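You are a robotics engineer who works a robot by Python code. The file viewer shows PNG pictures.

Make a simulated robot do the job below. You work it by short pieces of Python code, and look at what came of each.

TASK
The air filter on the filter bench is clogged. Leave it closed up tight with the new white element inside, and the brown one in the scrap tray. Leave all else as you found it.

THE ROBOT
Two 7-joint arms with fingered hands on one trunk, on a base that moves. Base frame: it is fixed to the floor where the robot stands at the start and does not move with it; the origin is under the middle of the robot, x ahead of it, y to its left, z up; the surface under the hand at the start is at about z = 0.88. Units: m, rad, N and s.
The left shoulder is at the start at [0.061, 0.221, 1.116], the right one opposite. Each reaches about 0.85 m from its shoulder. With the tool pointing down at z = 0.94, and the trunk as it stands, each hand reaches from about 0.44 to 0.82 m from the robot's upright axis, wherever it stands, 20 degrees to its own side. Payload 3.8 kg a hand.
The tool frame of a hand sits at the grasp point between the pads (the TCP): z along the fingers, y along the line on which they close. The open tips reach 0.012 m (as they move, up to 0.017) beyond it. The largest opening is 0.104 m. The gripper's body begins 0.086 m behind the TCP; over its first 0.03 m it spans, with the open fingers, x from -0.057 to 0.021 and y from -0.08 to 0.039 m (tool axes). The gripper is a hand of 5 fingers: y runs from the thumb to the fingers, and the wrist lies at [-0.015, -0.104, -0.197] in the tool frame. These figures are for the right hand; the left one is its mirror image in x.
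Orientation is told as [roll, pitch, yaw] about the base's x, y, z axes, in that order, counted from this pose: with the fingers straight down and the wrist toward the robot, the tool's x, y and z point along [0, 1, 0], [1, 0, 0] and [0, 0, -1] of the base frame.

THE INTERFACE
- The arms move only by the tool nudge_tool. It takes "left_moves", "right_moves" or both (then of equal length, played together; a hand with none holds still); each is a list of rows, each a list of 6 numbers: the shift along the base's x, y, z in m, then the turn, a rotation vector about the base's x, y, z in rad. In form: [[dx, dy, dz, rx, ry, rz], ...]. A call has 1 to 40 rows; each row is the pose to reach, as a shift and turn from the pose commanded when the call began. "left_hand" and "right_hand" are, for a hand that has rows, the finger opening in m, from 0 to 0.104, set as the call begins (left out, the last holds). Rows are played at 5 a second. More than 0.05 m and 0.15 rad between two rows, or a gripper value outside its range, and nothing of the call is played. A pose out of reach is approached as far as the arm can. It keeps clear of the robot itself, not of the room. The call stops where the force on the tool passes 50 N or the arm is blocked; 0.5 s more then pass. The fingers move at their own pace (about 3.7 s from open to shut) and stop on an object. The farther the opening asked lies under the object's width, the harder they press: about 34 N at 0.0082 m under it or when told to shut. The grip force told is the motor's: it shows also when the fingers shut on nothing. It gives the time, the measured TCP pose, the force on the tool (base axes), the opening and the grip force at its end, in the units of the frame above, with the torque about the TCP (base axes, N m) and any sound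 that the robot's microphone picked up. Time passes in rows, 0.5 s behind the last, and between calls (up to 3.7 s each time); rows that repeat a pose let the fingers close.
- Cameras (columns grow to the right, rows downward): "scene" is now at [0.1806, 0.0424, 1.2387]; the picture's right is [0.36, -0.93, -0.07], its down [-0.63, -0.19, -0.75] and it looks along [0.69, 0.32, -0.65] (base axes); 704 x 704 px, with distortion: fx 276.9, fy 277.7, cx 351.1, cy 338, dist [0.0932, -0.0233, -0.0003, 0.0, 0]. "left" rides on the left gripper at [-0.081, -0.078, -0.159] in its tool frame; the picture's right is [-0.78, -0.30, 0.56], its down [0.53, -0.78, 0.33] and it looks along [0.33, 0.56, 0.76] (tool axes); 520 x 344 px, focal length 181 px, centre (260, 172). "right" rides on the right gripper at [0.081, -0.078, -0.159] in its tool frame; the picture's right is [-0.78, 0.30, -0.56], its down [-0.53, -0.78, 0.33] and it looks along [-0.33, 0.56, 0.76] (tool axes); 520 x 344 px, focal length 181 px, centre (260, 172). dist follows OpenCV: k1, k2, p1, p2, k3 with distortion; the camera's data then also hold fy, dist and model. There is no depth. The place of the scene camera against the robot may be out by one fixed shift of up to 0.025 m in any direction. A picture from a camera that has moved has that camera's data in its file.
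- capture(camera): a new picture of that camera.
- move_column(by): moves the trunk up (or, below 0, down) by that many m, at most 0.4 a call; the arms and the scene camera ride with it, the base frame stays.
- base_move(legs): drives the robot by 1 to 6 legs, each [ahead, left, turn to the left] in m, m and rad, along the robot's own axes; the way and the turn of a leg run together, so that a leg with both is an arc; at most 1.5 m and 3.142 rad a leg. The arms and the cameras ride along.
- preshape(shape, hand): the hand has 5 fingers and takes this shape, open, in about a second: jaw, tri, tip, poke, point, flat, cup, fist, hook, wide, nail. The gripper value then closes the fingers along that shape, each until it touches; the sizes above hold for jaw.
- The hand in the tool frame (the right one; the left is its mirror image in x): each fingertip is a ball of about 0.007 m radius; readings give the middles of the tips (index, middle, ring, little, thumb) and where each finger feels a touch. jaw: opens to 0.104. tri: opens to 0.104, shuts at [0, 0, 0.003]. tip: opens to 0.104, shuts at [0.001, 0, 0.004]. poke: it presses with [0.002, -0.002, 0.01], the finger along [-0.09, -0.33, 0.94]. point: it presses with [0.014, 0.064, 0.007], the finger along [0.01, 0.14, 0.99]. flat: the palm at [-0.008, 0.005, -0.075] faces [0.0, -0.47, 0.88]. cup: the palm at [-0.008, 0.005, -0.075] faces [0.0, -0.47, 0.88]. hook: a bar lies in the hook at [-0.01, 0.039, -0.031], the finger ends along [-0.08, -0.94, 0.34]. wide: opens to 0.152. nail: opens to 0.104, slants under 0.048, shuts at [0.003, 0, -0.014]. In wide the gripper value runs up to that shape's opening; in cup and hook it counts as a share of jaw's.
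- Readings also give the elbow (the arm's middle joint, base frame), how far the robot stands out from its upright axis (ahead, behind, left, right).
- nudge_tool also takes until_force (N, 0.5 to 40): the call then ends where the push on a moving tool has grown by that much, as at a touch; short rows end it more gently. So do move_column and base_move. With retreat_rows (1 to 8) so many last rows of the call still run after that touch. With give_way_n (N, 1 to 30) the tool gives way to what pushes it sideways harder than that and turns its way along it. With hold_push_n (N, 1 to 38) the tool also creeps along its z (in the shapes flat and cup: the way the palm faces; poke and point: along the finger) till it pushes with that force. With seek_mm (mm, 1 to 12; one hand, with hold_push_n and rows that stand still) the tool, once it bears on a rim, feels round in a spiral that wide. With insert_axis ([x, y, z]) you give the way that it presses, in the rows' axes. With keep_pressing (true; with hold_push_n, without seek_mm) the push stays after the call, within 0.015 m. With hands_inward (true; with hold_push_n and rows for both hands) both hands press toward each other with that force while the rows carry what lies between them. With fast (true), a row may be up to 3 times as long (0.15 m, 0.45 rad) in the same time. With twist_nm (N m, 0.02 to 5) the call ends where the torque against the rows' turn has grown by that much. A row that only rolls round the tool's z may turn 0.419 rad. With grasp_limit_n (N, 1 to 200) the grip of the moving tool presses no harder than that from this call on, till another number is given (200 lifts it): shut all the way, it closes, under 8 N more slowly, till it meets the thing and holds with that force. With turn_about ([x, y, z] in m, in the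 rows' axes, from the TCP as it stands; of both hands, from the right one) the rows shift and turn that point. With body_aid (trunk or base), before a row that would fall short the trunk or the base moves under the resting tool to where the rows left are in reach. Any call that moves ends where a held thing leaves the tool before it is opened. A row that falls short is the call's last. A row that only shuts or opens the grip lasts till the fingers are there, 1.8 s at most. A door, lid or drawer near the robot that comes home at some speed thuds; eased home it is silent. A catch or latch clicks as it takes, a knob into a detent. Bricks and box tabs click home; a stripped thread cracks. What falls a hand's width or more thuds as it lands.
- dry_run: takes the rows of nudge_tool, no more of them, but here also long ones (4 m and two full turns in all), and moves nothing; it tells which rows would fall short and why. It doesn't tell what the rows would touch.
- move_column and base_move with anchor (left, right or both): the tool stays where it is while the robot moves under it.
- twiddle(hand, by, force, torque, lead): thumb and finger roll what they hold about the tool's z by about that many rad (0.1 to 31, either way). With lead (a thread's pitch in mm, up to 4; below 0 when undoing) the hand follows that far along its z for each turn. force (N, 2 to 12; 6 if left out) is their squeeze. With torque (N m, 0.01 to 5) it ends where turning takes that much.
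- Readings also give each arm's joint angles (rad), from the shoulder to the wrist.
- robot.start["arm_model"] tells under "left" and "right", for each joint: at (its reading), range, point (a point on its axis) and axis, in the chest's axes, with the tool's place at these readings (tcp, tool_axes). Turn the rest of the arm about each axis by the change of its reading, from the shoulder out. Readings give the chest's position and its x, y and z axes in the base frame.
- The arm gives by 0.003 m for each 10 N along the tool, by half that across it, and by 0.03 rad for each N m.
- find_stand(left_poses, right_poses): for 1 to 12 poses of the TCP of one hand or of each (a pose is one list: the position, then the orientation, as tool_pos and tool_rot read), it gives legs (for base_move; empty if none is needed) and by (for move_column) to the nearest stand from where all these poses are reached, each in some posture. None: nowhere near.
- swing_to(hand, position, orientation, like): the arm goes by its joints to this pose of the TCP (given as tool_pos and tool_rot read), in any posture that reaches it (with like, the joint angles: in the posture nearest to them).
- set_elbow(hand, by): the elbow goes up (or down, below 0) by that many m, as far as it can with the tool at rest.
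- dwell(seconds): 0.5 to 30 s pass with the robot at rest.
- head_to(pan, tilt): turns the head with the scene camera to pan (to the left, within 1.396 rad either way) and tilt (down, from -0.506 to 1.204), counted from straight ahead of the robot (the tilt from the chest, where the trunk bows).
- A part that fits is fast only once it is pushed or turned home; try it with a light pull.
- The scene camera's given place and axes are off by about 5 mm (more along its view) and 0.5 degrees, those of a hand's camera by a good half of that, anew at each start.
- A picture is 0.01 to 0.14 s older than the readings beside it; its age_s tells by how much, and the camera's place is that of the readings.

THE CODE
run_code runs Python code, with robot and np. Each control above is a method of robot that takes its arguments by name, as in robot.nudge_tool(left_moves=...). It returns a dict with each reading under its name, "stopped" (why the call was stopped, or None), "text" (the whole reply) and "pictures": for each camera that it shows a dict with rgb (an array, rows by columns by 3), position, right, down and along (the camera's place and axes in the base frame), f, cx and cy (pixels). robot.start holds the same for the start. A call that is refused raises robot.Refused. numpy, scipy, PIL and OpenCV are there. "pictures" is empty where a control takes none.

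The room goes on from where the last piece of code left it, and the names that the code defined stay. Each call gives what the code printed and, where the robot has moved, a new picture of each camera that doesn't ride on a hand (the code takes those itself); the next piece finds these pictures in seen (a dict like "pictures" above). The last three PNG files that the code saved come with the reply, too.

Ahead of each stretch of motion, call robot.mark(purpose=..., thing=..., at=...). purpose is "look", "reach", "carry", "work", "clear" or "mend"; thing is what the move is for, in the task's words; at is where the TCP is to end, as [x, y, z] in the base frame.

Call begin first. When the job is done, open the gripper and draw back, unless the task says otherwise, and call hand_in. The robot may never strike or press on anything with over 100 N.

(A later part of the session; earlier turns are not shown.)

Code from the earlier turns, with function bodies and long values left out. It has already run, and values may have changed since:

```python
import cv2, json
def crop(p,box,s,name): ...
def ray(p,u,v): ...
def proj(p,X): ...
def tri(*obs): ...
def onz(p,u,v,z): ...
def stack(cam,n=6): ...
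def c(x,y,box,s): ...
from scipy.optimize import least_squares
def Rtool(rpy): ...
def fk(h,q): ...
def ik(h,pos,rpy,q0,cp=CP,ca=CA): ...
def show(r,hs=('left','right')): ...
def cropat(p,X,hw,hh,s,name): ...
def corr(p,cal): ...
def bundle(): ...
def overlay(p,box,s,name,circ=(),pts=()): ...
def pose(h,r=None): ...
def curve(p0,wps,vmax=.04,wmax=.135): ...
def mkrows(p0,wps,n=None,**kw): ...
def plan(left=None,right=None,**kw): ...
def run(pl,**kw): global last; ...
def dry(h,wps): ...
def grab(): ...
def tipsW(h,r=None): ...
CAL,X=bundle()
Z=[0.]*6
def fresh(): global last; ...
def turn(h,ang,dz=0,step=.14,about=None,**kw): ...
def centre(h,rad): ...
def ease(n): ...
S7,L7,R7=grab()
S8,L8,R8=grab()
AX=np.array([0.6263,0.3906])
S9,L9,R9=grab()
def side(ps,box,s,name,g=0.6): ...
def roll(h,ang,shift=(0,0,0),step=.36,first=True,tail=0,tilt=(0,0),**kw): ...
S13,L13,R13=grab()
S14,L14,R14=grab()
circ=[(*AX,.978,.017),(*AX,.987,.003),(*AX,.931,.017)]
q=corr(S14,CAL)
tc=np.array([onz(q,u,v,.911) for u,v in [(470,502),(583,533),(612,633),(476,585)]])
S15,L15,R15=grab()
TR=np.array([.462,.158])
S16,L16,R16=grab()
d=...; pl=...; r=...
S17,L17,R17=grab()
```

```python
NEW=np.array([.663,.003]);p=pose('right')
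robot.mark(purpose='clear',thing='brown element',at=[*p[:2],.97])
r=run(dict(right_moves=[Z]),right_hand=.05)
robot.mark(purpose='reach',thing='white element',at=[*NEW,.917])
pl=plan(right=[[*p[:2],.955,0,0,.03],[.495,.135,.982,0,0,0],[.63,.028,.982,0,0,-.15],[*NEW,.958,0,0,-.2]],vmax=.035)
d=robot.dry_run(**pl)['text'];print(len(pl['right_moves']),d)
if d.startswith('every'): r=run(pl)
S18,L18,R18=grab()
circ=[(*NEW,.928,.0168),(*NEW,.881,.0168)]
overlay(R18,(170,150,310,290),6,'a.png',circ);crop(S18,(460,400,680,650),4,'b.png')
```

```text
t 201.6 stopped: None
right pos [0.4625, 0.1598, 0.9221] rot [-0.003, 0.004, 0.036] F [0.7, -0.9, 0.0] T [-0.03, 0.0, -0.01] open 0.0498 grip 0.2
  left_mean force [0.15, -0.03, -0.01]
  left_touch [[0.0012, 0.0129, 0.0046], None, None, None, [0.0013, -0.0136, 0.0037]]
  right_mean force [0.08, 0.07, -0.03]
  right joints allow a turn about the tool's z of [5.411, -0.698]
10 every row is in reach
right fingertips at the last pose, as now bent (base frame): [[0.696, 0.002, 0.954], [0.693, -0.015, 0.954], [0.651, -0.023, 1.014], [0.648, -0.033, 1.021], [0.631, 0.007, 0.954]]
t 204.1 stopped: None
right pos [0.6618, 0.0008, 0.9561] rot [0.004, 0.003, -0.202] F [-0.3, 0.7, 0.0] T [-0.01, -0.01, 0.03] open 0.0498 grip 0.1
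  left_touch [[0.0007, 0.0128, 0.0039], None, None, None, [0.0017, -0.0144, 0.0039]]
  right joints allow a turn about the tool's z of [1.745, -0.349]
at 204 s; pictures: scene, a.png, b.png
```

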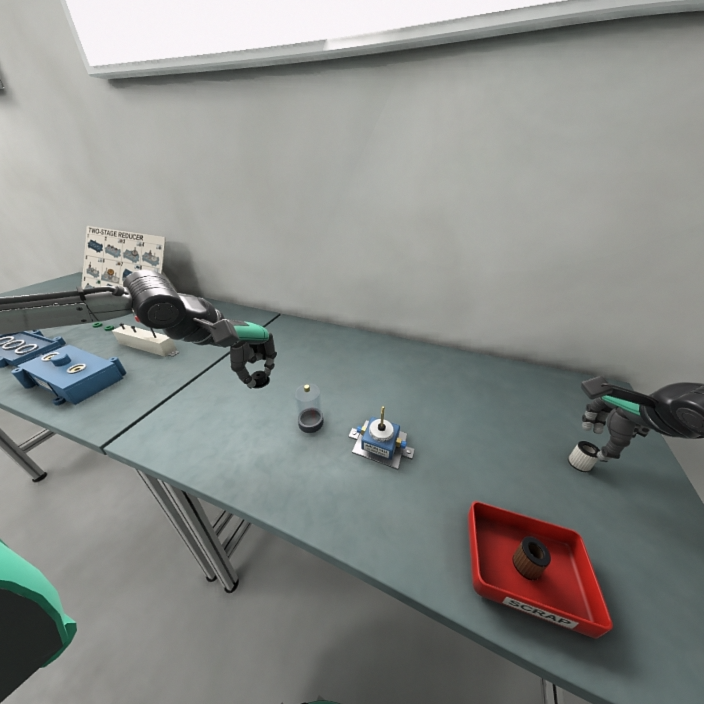

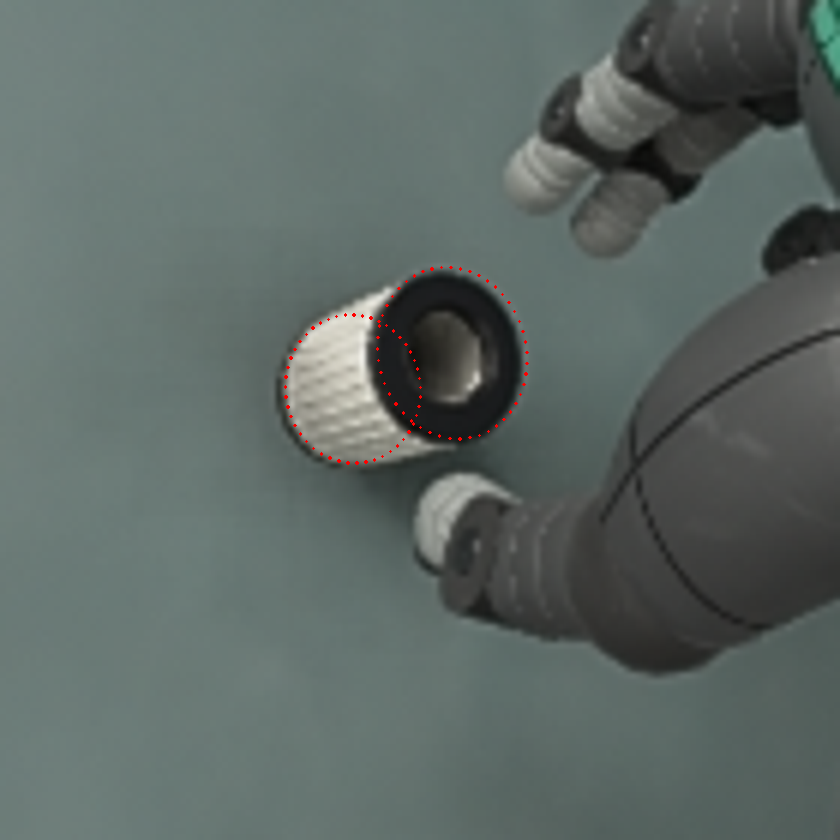

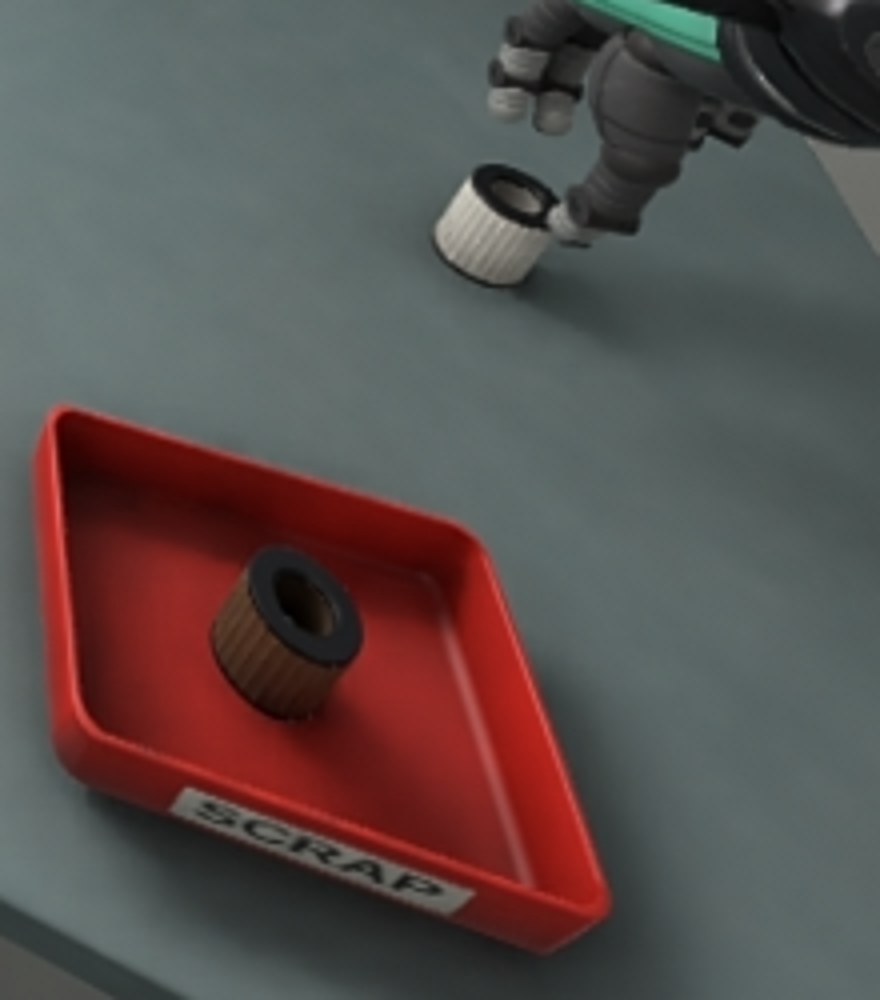

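```python
n1=onz(corr(R18,CAL),*c(447,356,(170,150),6),.9275);print(n1)
NEW=n1[:2]
r=run(plan(right=[[*NEW,.915,0,0,-.2]],vmax=.015))
r=run(dict(right_moves=[Z]),right_hand=0.,grasp_limit_n=12)
print(centre('right',.0155),r['right_fingertips'])
NWP=pose('right').copy()
S19,L19,R19=grab()
side([R15,R19],(215,170,300,255),6,'a.png',g=.7)
```

```text
[0.6616 0.0043 0.9275]
t 205.2 stopped: None
right pos [0.6627, 0.0035, 0.9146] rot [0.004, 0.001, -0.202] F [-0.2, -0.7, 0.1] T [0.0, 0.01, -0.01] open 0.0498 grip 0.1
  left_touch [[0.0008, 0.013, 0.0046], None, None, None, [0.0026, -0.0147, 0.0039]]
  right joints allow a turn about the tool's z of [1.571, -0.349]
t 207.1 stopped: None
right pos [0.6625, 0.0033, 0.9147] rot [0.002, 0.0, -0.2] F [-0.1, 1.1, 0.0] T [0.02, 0.02, 0.01] open 0.0249 grip 8.5
  left_mean force [0.01, -0.16, -0.08]
  left_touch [[0.0012, 0.0136, 0.0035], None, None, None, [0.0021, -0.0134, 0.0044]]
  right_mean force [0.17, 0.12, 0.04]
  right_touch [[0.006, 0.0128, 0.0038], [-0.0065, 0.0137, 0.0041], None, None, [0.0013, -0.0179, 0.0039]]
  right joints allow a turn about the tool's z of [1.571, -0.349]
(array([-0.0008, -0.0015]), array([0.6609, 0.0029, 0.9147])) [[0.0091, 0.017, 0.0036], [-0.0096, 0.0179, 0.0041], [-0.0253, -0.0075, -0.0616], [-0.0356, -0.0079, -0.0664], [0.0001, -0.0233, 0.002]]
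at 207 s; pictures: scene, a.png
```

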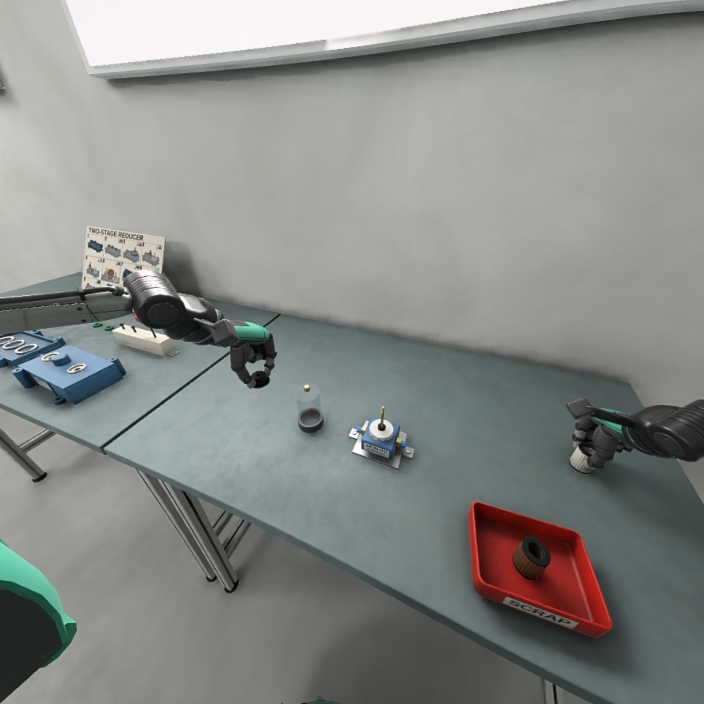

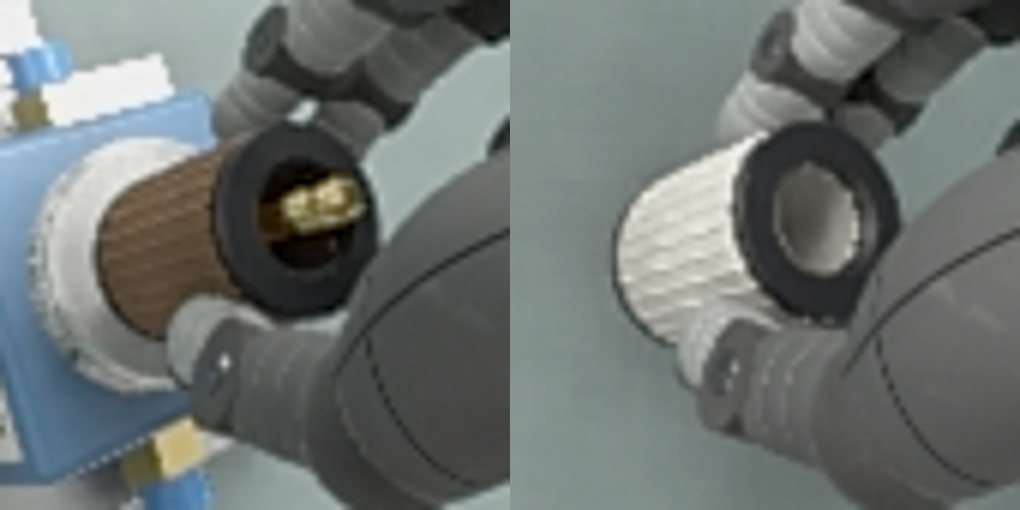

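```python
TG=np.array([.6262,.3916]);p=pose('right')
robot.mark(purpose='carry',thing='white element',at=[*TG,.965])
pl=plan(right=[[*p[:2],.945,0,0,-.2],[.655,.09,1.015,0,0,0],[.633,.32,1.05,0,0,.5],[*TG,1.033,0,0,.6]],vmax=.035)
d=robot.dry_run(**pl)['text'];print(len(pl['right_moves']),d)
if d.startswith('every'): r=run(pl)
S20,L20,R20=grab()
zb=pose('right')[2]-.034
circ=[(*AX,zb,.0168),(*AX,zb+.047,.0168),(*AX,.987,.003),(*AX,.931,.008)]
overlay(R20,(185,160,305,270),8,'a.png',circ);overlay(L20,(345,0,430,120),8,'b.png',circ);overlay(S20,(355,365,410,450),10,'c.png',circ)
```

```text
15 every row is in reach
right fingertips at the last pose, as now bent (base frame): [[0.635, 0.409, 1.031], [0.646, 0.395, 1.031], [0.635, 0.368, 1.096], [0.64, 0.358, 1.102], [0.607, 0.379, 1.032]]
t 210.6 stopped: None
right pos [0.624, 0.3915, 1.034] rot [0.002, -0.007, 0.598] F [-0.1, -0.1, 0.5] T [0.04, 0.03, -0.01] open 0.0243 grip 9.0
  left_touch [[0.0009, 0.0135, 0.0038], None, None, None, [0.0016, -0.0145, 0.004]]
  right_touch [[0.0063, 0.0133, 0.0033], [-0.0065, 0.0139, 0.0038], None, None, [0.0013, -0.018, 0.0031]]
  right joints allow a turn about the tool's z of [1.745, -0.175]
at 211 s; pictures: scene, a.png, b.png, c.png
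```

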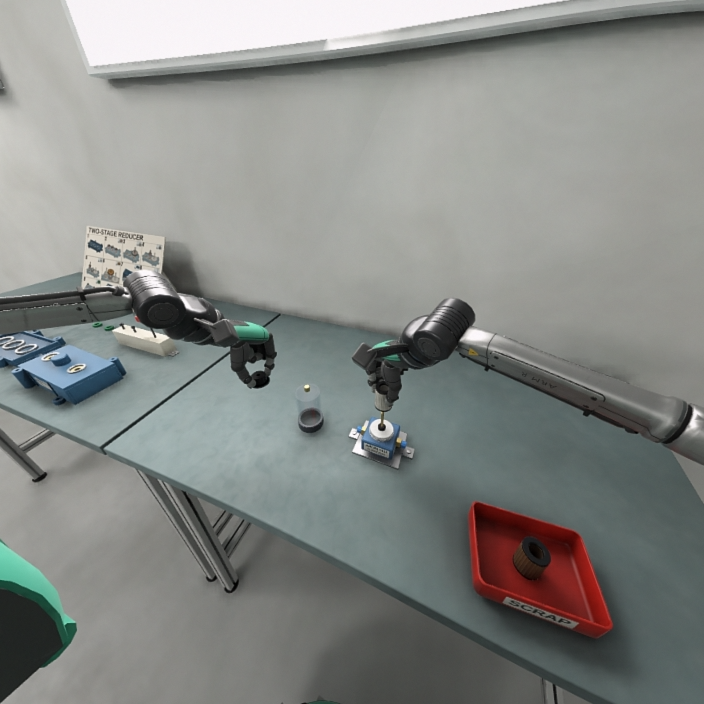

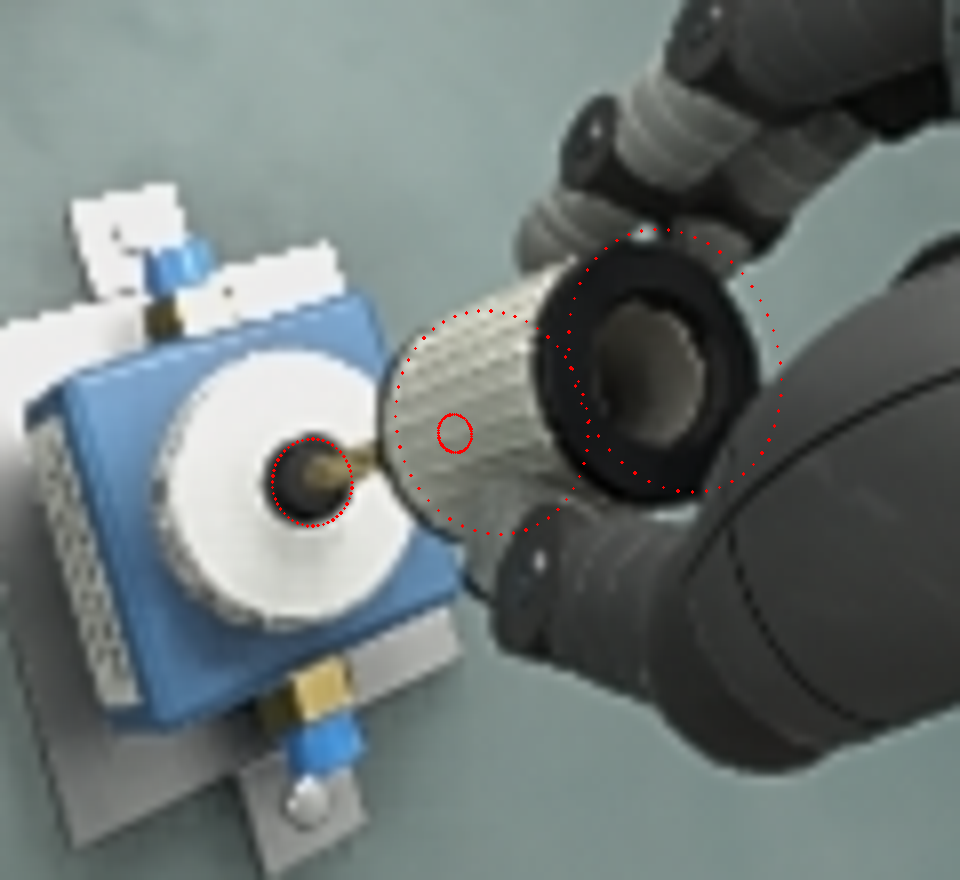

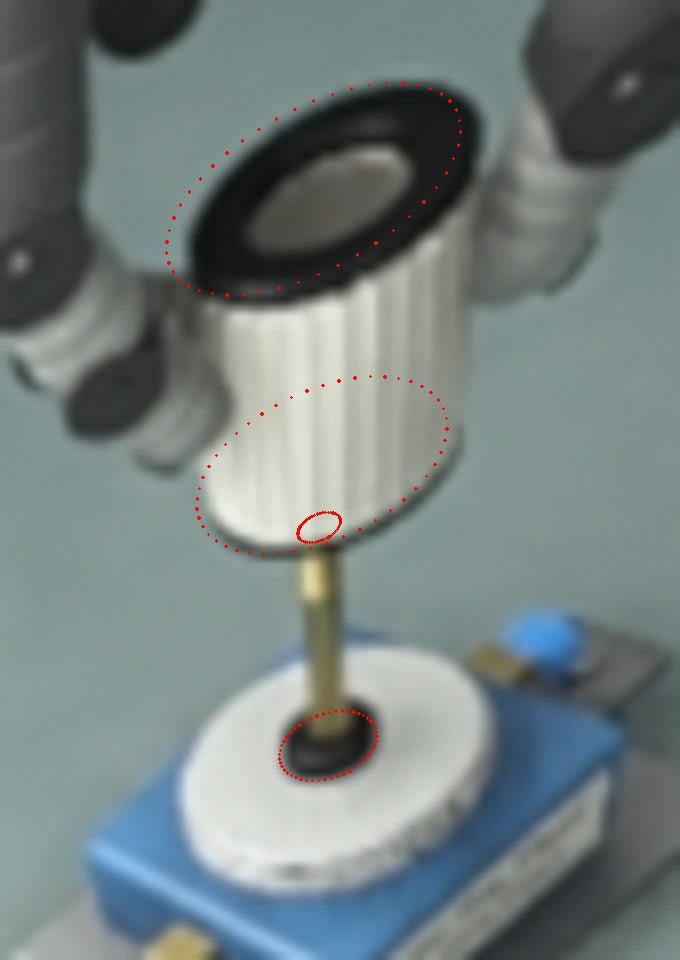

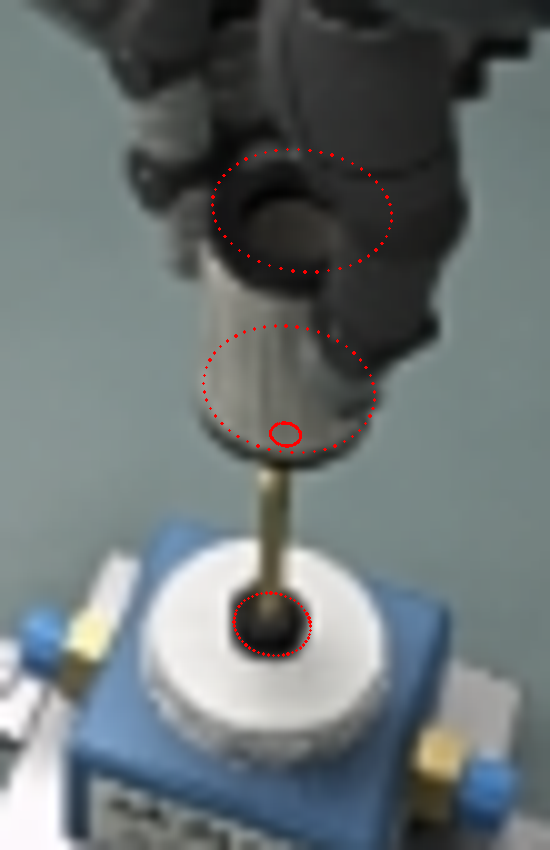

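```python
p=pose('right')
r=run(plan(right=[[p[0]+.0018,p[1]-.0002,1.02,p[3],p[4]+.010,p[5]],[p[0]+.0022,p[1]-.0002,.978,p[3],p[4]+.014,p[5]]],vmax=.012))
S21,L21,R21=grab()
zb=pose('right')[2]-.034
circ=[(*AX,zb,.0168),(*AX,zb+.047,.0168),(*AX,.987,.003),(*AX,.929,.025)]
overlay(R21,(205,160,305,250),8,'a.png',circ)
if np.linalg.norm(r['right_force'])<2:
    r=run(dict(right_moves=[[0,0,-.0025*i,0,0,0] for i in range(1,10)]),until_force=2.5)
S22,L22,R22=grab()
side([R15,R22],(215,170,300,255),6,'b.png',g=.7);side([L14,L22],(355,45,420,120),8,'c.png',g=.7)
```

```text
t 212.2 stopped: None
right pos [0.6285, 0.3922, 0.9782] rot [-0.003, 0.007, 0.6] F [0.3, 0.6, -1.0] T [0.0, -0.02, 0.01] open 0.0244 grip 10.5
  left_touch [[0.0008, 0.0131, 0.0037], None, None, None, [0.0023, -0.0145, 0.0037]]
  right_touch [[0.006, 0.0131, 0.004], [-0.006, 0.0146, 0.0038], None, None, [-0.0001, -0.0173, 0.0022]]
  right joints allow a turn about the tool's z of [1.571, -0.175]
t 213.9 stopped: stopped in row 6 (right hand): the force on the tool changed by as much as was asked; the commanded pose now lies on the row's line, as far along as the tool got
right pos [0.6281, 0.3916, 0.9687] rot [-0.003, 0.007, 0.6] F [-1.2, -0.3, -0.2] T [0.01, 0.01, 0.01] open 0.0242 grip 11.6
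  left_touch [[0.0011, 0.0132, 0.0039], None, None, None, [0.0023, -0.0143, 0.0044]]
  right_touch [[0.0065, 0.0132, 0.0045], [-0.0074, 0.0139, 0.0034], None, None, [0.0007, -0.0173, 0.0025]]
  right joints allow a turn about the tool's z of [1.571, -0.175]
  stopped in row 6 (right hand) the force on the tool changed by as much as was asked; the commanded pose now lies on the row's line, as far along as the tool got
at 214 s; pictures: scene, a.png, b.png, c.png
```

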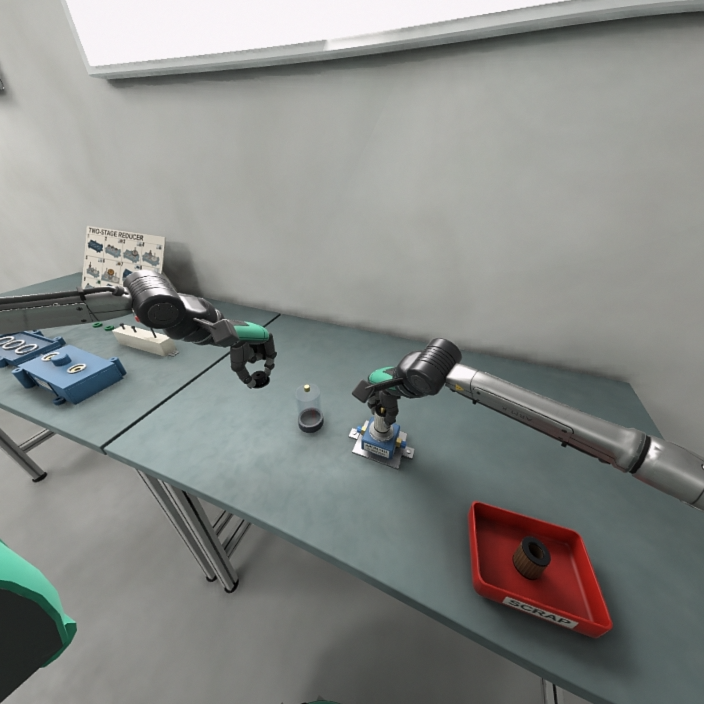

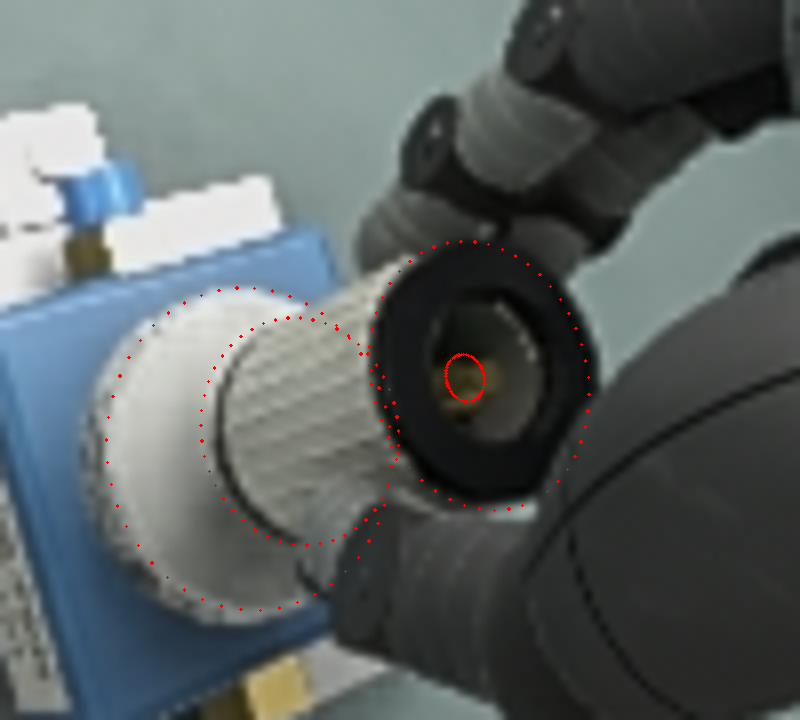

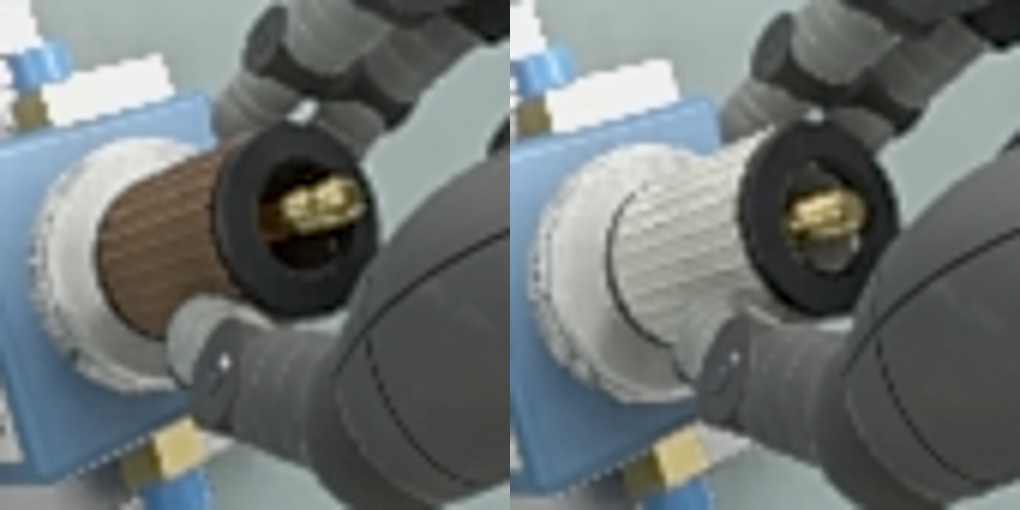

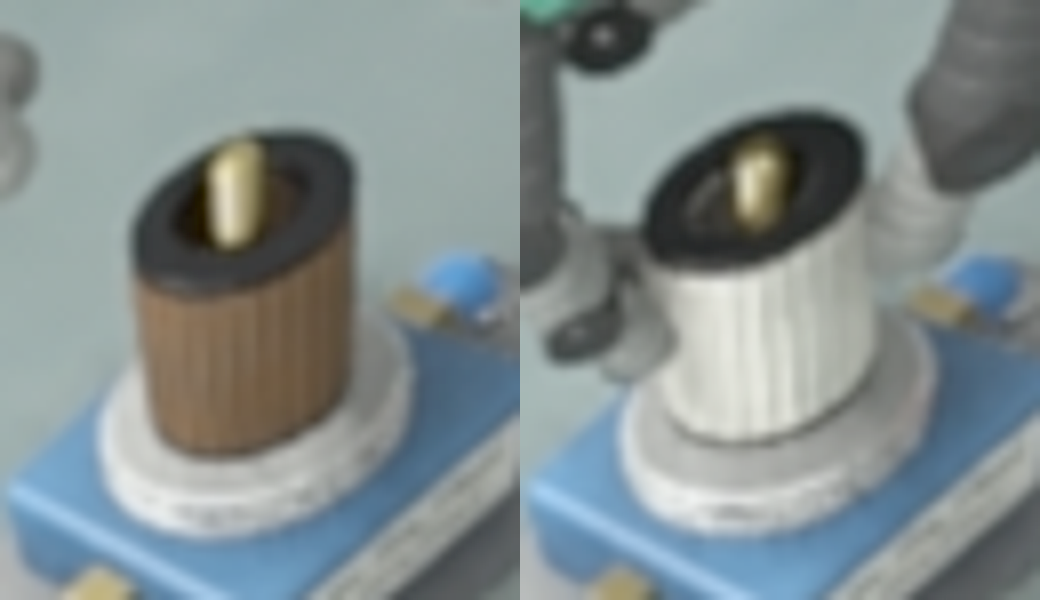

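```python
rows=[[-.001,-.0001,.0003,0,-.004,0],[-.0023,-.0003,0,0,-.008,0]]+[[-.0023,-.0003,-.002*i,0,-.008,0] for i in range(1,7)]
r=run(dict(right_moves=rows),until_force=3)
S22,L22,R22=grab()
side([R15,R22],(215,170,300,255),6,'b.png',g=.7);side([L14,L22],(355,45,420,120),8,'c.png',g=.7)
```

```text
t 215.8 stopped: stopped in row 7 (right hand): the force on the tool changed by as much as was asked; the commanded pose now lies on the row's line, as far along as the tool got
right pos [0.6269, 0.3925, 0.9653] rot [-0.003, 0.005, 0.6] F [-0.2, 0.5, 1.1] T [0.0, -0.02, -0.04] open 0.024 grip 12.1
  left_touch [[0.0012, 0.0129, 0.0033], None, None, None, [0.0018, -0.0139, 0.0041]]
  right_touch [[0.0055, 0.0141, 0.0036], [-0.0069, 0.0136, 0.0047], None, None, [0.0004, -0.0169, 0.0026]]
  right joints allow a turn about the tool's z of [1.571, -0.175]
  stopped in row 7 (right hand) the force on the tool changed by as much as was asked; the commanded pose now lies on the row's line, as far along as the tool got
at 216 s; pictures: scene, b.png, c.png
```

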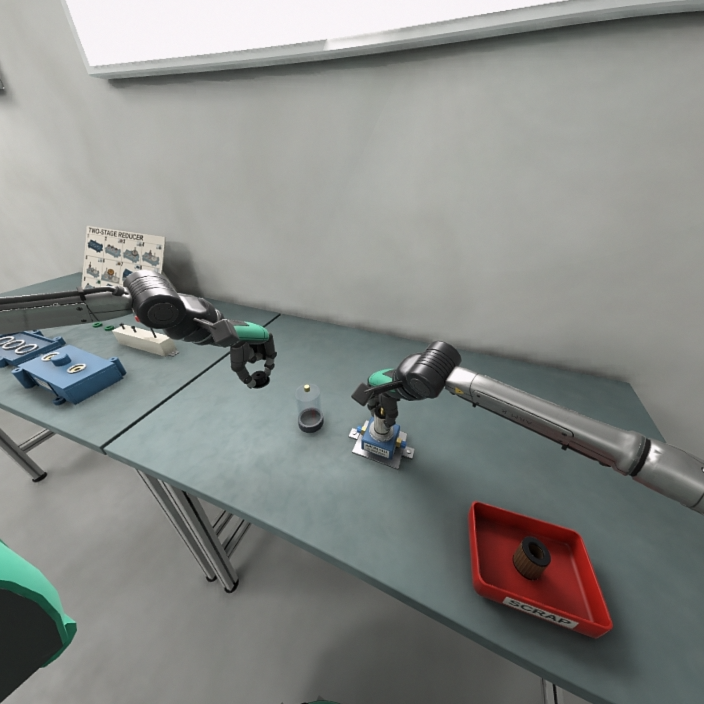

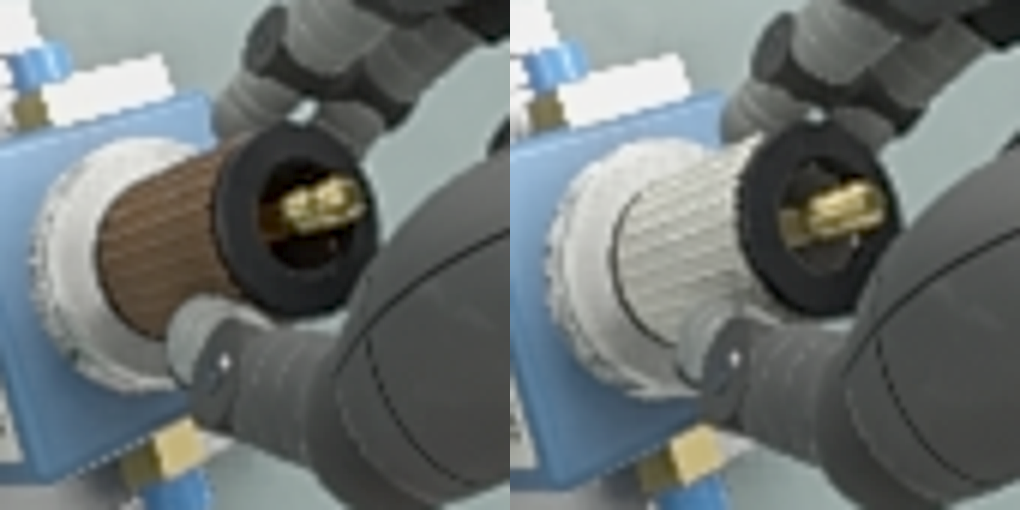

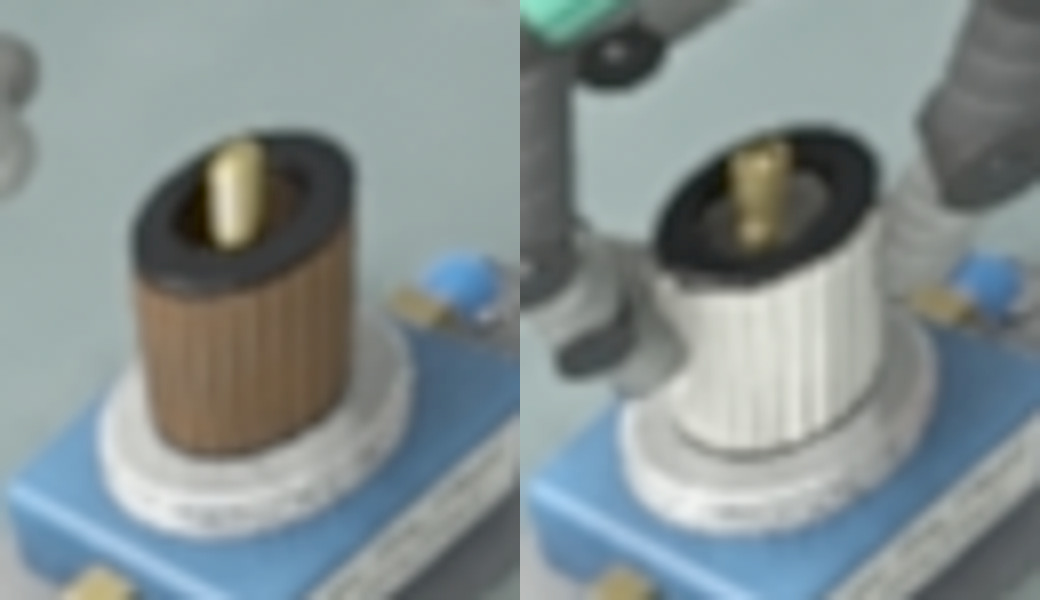

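```python
p=pose('right')
robot.mark(purpose='clear',thing='white element',at=[.60,.13,1.08])
r=run(dict(right_moves=[Z]+[[0,0,z,0,0,0] for z in (.008,.025,.045,.058)]),right_hand=.052)
S23,L23,R23=grab()
side([R14,R23],(190,185,275,255),6,'b.png',g=.7);side([L14,L23],(355,45,420,120),8,'c.png',g=.7);side([L13,L23],(240,170,320,245),7,'a.png')
```

```text
t 218.3 stopped: None
right pos [0.6263, 0.3928, 1.0215] rot [-0.003, 0.005, 0.6] F [0.9, -0.6, 0.4] T [0.01, 0.06, 0.0] open 0.0515 grip 0.0
  left_touch [[0.0011, 0.0125, 0.0038], None, None, None, [0.0017, -0.0143, 0.0041]]
  right joints allow a turn about the tool's z of [1.571, -0.175]
at 218 s; pictures: scene, b.png, c.png, a.png
```

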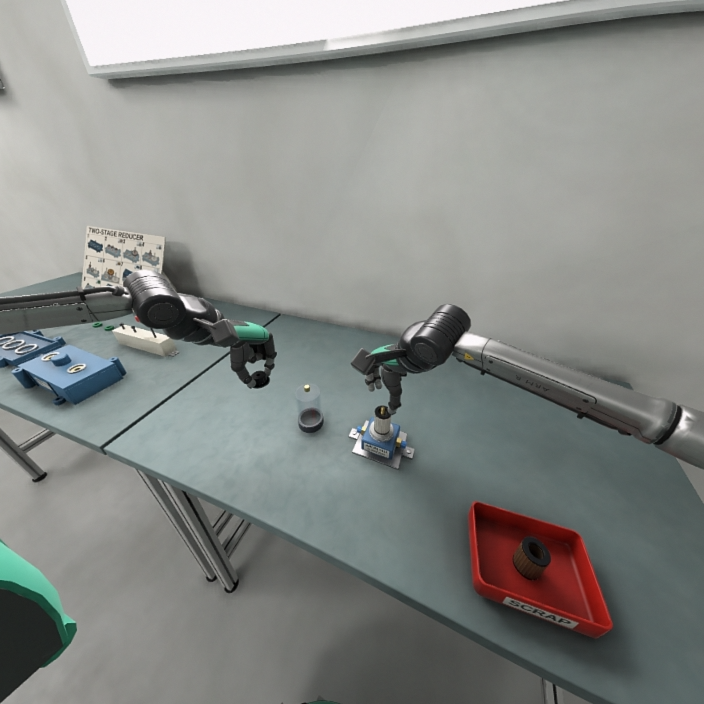

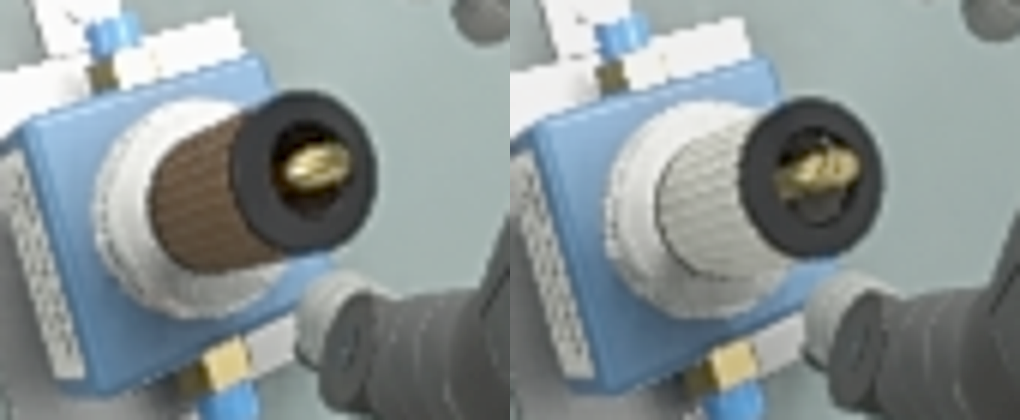

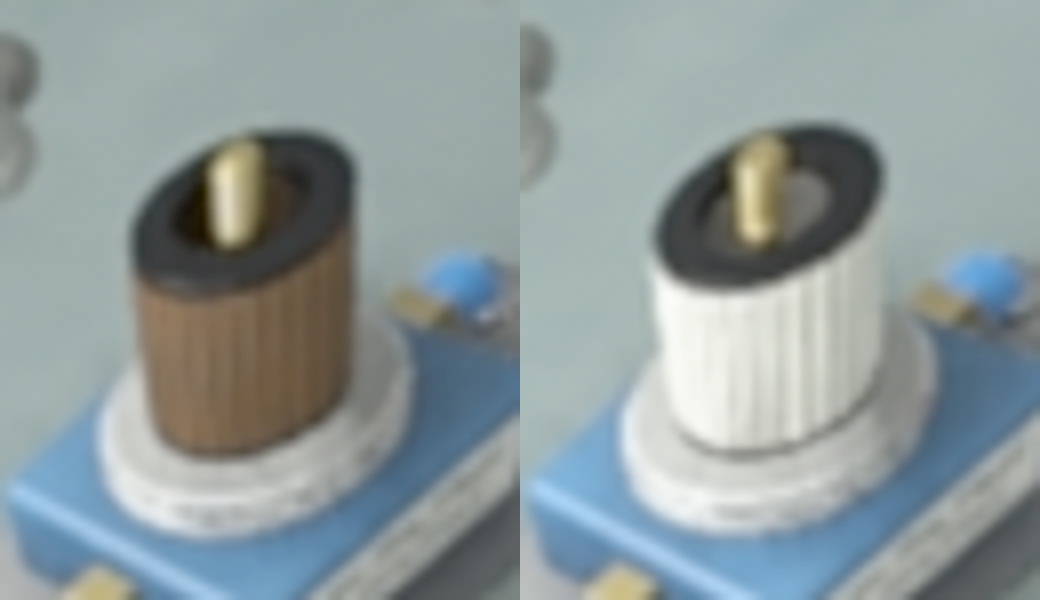

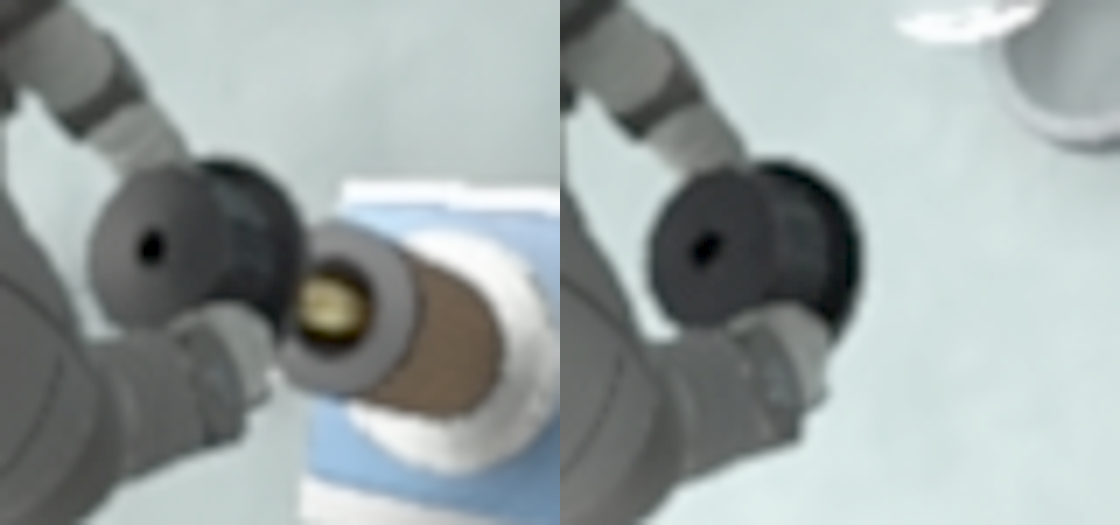

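```python
robot.mark(purpose='carry',thing='element nut',at=[.627,.3905,.998])
pl=plan(left=[[.62,.45,1.05,0,0,.25],[.6272,.3903,1.016,0,0,.4]],right=[[.62,.33,1.05,0,0,.57],[.6015,.1312,1.0801,0,.004,.448]],vmax=.028)
d=robot.dry_run(**pl)['text'];print(len(pl['left_moves']),d)
if d.startswith('every'): r=run(pl)
S24,L24,R24=grab()
zb=pose('left')[2]-.0155
circ=[(*AX,zb+.002,.0187),(*AX,zb+.0195,.0132),(*AX,zb+.0195,.003),(*AX,.987,.003),(*AX,.978,.0168)]
overlay(R24,(110,20,165,90),14,'a.png',circ);overlay(L24,(240,175,315,245),12,'b.png',circ);overlay(S24,(362,380,405,430),18,'c.png',circ)
```

```text
11 every row is in reach
left fingertips at the last pose, as now bent (base frame): [[0.644, 0.398, 1.013], [0.621, 0.397, 1.075], [0.613, 0.413, 1.082], [0.608, 0.423, 1.087], [0.609, 0.385, 1.013]]
right fingertips at the last pose, as now bent (base frame): [[0.627, 0.153, 1.077], [0.635, 0.137, 1.077], [0.606, 0.105, 1.136], [0.61, 0.094, 1.143], [0.571, 0.115, 1.078]]
t 221.0 stopped: None
left pos [0.6267, 0.391, 1.0167] rot [0.0, -0.004, 0.406] F [0.1, -1.1, -0.3] T [-0.02, -0.01, -0.03] open 0.019 grip 10.0
right pos [0.6, 0.133, 1.0802] rot [-0.002, 0.006, 0.451] F [0.5, 0.6, 0.1] T [0.01, 0.03, -0.02] open 0.0515 grip 0.0
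  left_touch [[0.0, 0.0129, 0.0054], None, None, None, [0.0002, -0.0134, 0.0041]]
  left joints allow a turn about the tool's z of [4.189, -1.571]
  right joints allow a turn about the tool's z of [3.316, 0.0]
at 221 s; pictures: scene, a.png, b.png, c.png
```

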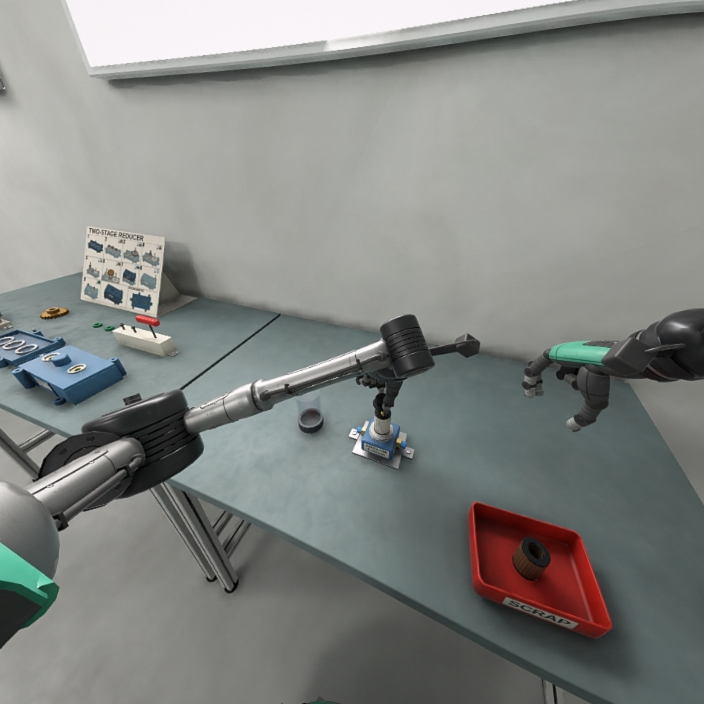

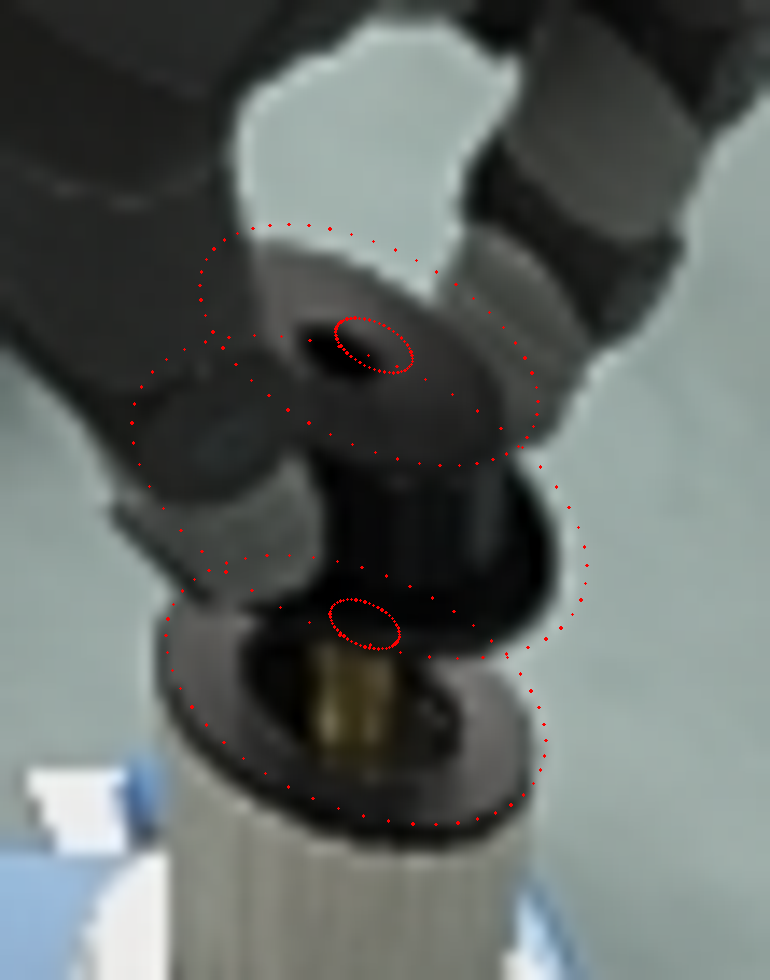

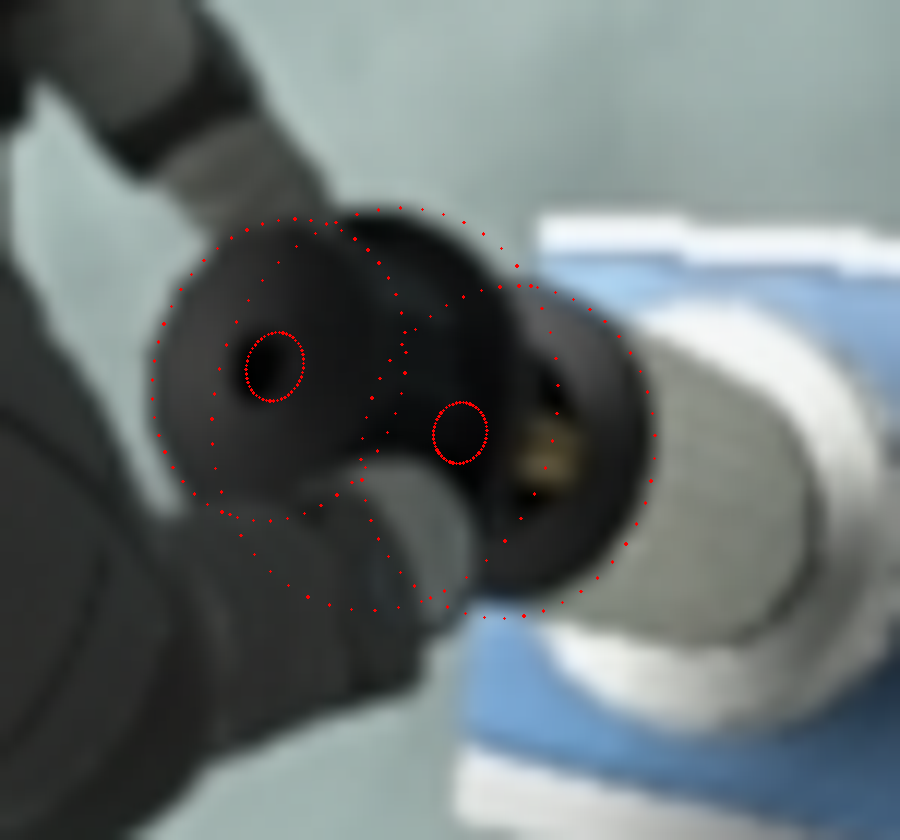

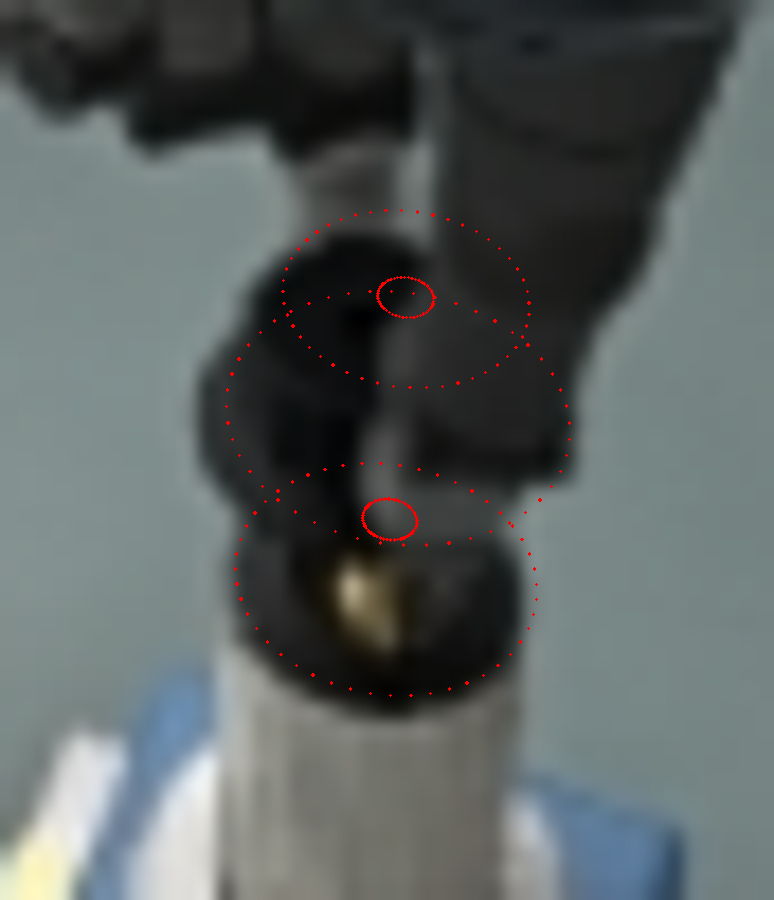

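```python
def shiftof(pa,pb,box):
    # pixel shift of static scenery in pb beyond what the camera data predict, against pa
    a=cv2.cvtColor(pa['rgb'],cv2.COLOR_RGB2GRAY).astype(np.float32);b=cv2.cvtColor(pb['rgb'],cv2.COLOR_RGB2GRAY).astype(np.float32)
    W=np.float32([[1,0,box[0]],[0,1,box[1]]])
    _,W=cv2.findTransformECC(a[box[1]:box[3],box[0]:box[2]],b,W,cv2.MOTION_TRANSLATION,(3,100,1e-6),None,1)
    P=[*AX,.9];return W[:,2]-box[:2]-(proj(corr(pb,CAL),P)[0]-proj(corr(pa,CAL),P)[0])
print(shiftof(R7,R24,(105,108,175,145)),shiftof(S7,S24,(345,443,420,472)))
C=lambda p:corr(p,CAL)
print('tight hole',tri((C(R7),*c(408,168,(100,45),12)),(C(L8),*c(408,422,(210,140),6)),(C(S7),*c(396,202,(355,390),14)),(C(L9),*c(291,378,(220,150),7))))
print('hole now',tri((C(R24),*c(340,352,(110,20),14)),(C(L24),*c(260,370,(240,175),12))),tri((C(R24),*c(340,352,(110,20),14)),(C(L24),*c(260,370,(240,175),12)),(C(S24),*c(372,320,(362,380),18))))
def fitcirc(obs,x0,rad=None,zf=None,nrm=(0,0)):
    def f(x):
        cen=np.array([x[0],x[1],zf if zf else x[2]]);n=np.array([*nrm,1.]);res=[]
        for p,uvs in obs:
            for uv in uvs:
                o,d=ray(C(p),*uv);P=o+d*((cen-o)@n)/(d@n);res.append(np.linalg.norm(P-cen)-(rad if rad else x[3]))
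        return np.r_[np.array(res)*1000,1e-2*(x-x0)]
    s=least_squares(f,np.array(x0,float),x_scale=.001);return s.x.round(4),np.abs(s.fun).max().round(2)
cc=lambda L,b,s:[c(x,y,b,s) for x,y in L]
print('flange tight',fitcirc([(R7,cc([(218,215),(232,165),(235,285),(585,320),(570,270),(570,375)],(100,45),12)),(L8,cc([(450,348),(490,360),(430,522)],(210,140),6)),(S7,cc([(260,275),(275,230),(522,290),(505,245)],(355,390),14))],[*AX,.981,.0187]))
obs=[(R24,cc([(557,560),(540,490),(540,615),(490,652)],(110,20),14)),(L24,cc([(370,212),(420,218),(470,245),(500,280),(522,360)],(240,175),12)),(S24,cc([(198,420),(215,360),(215,480),(240,335)],(362,380),18))]
print('flange now',fitcirc(obs,[*AX,1.003,.0187]),fitcirc(obs,[*AX,1.003,.0187],rad=.0187))
side([R24],(110,20,165,90),14,'a.png',g=.45);side([L24],(240,175,315,245),12,'b.png',g=.45);side([S24],(362,380,405,430),18,'c.png',g=.45)
```

```text
[-0.65671286  0.6850923 ] [ 0.03211448 -0.04805865]
tight hole (array([0.6256, 0.3902, 0.9979]), [0.0003, 0.0006, 0.0017, 0.0012])
hole now (array([0.6282, 0.3983, 1.0119]), [0.0003, 0.0003]) (array([0.6263, 0.3944, 1.0166]), [0.0009, 0.0009, 0.0003])
flange tight (array([0.6263, 0.3909, 0.9808, 0.0189]), np.float64(1.92))
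flange now (array([0.6288, 0.3954, 0.9979, 0.0177]), np.float64(0.88)) (array([0.6265, 0.3941, 1.0004, 0.0187]), np.float64(1.1))
at 221 s; pictures: a.png, b.png, c.png
```

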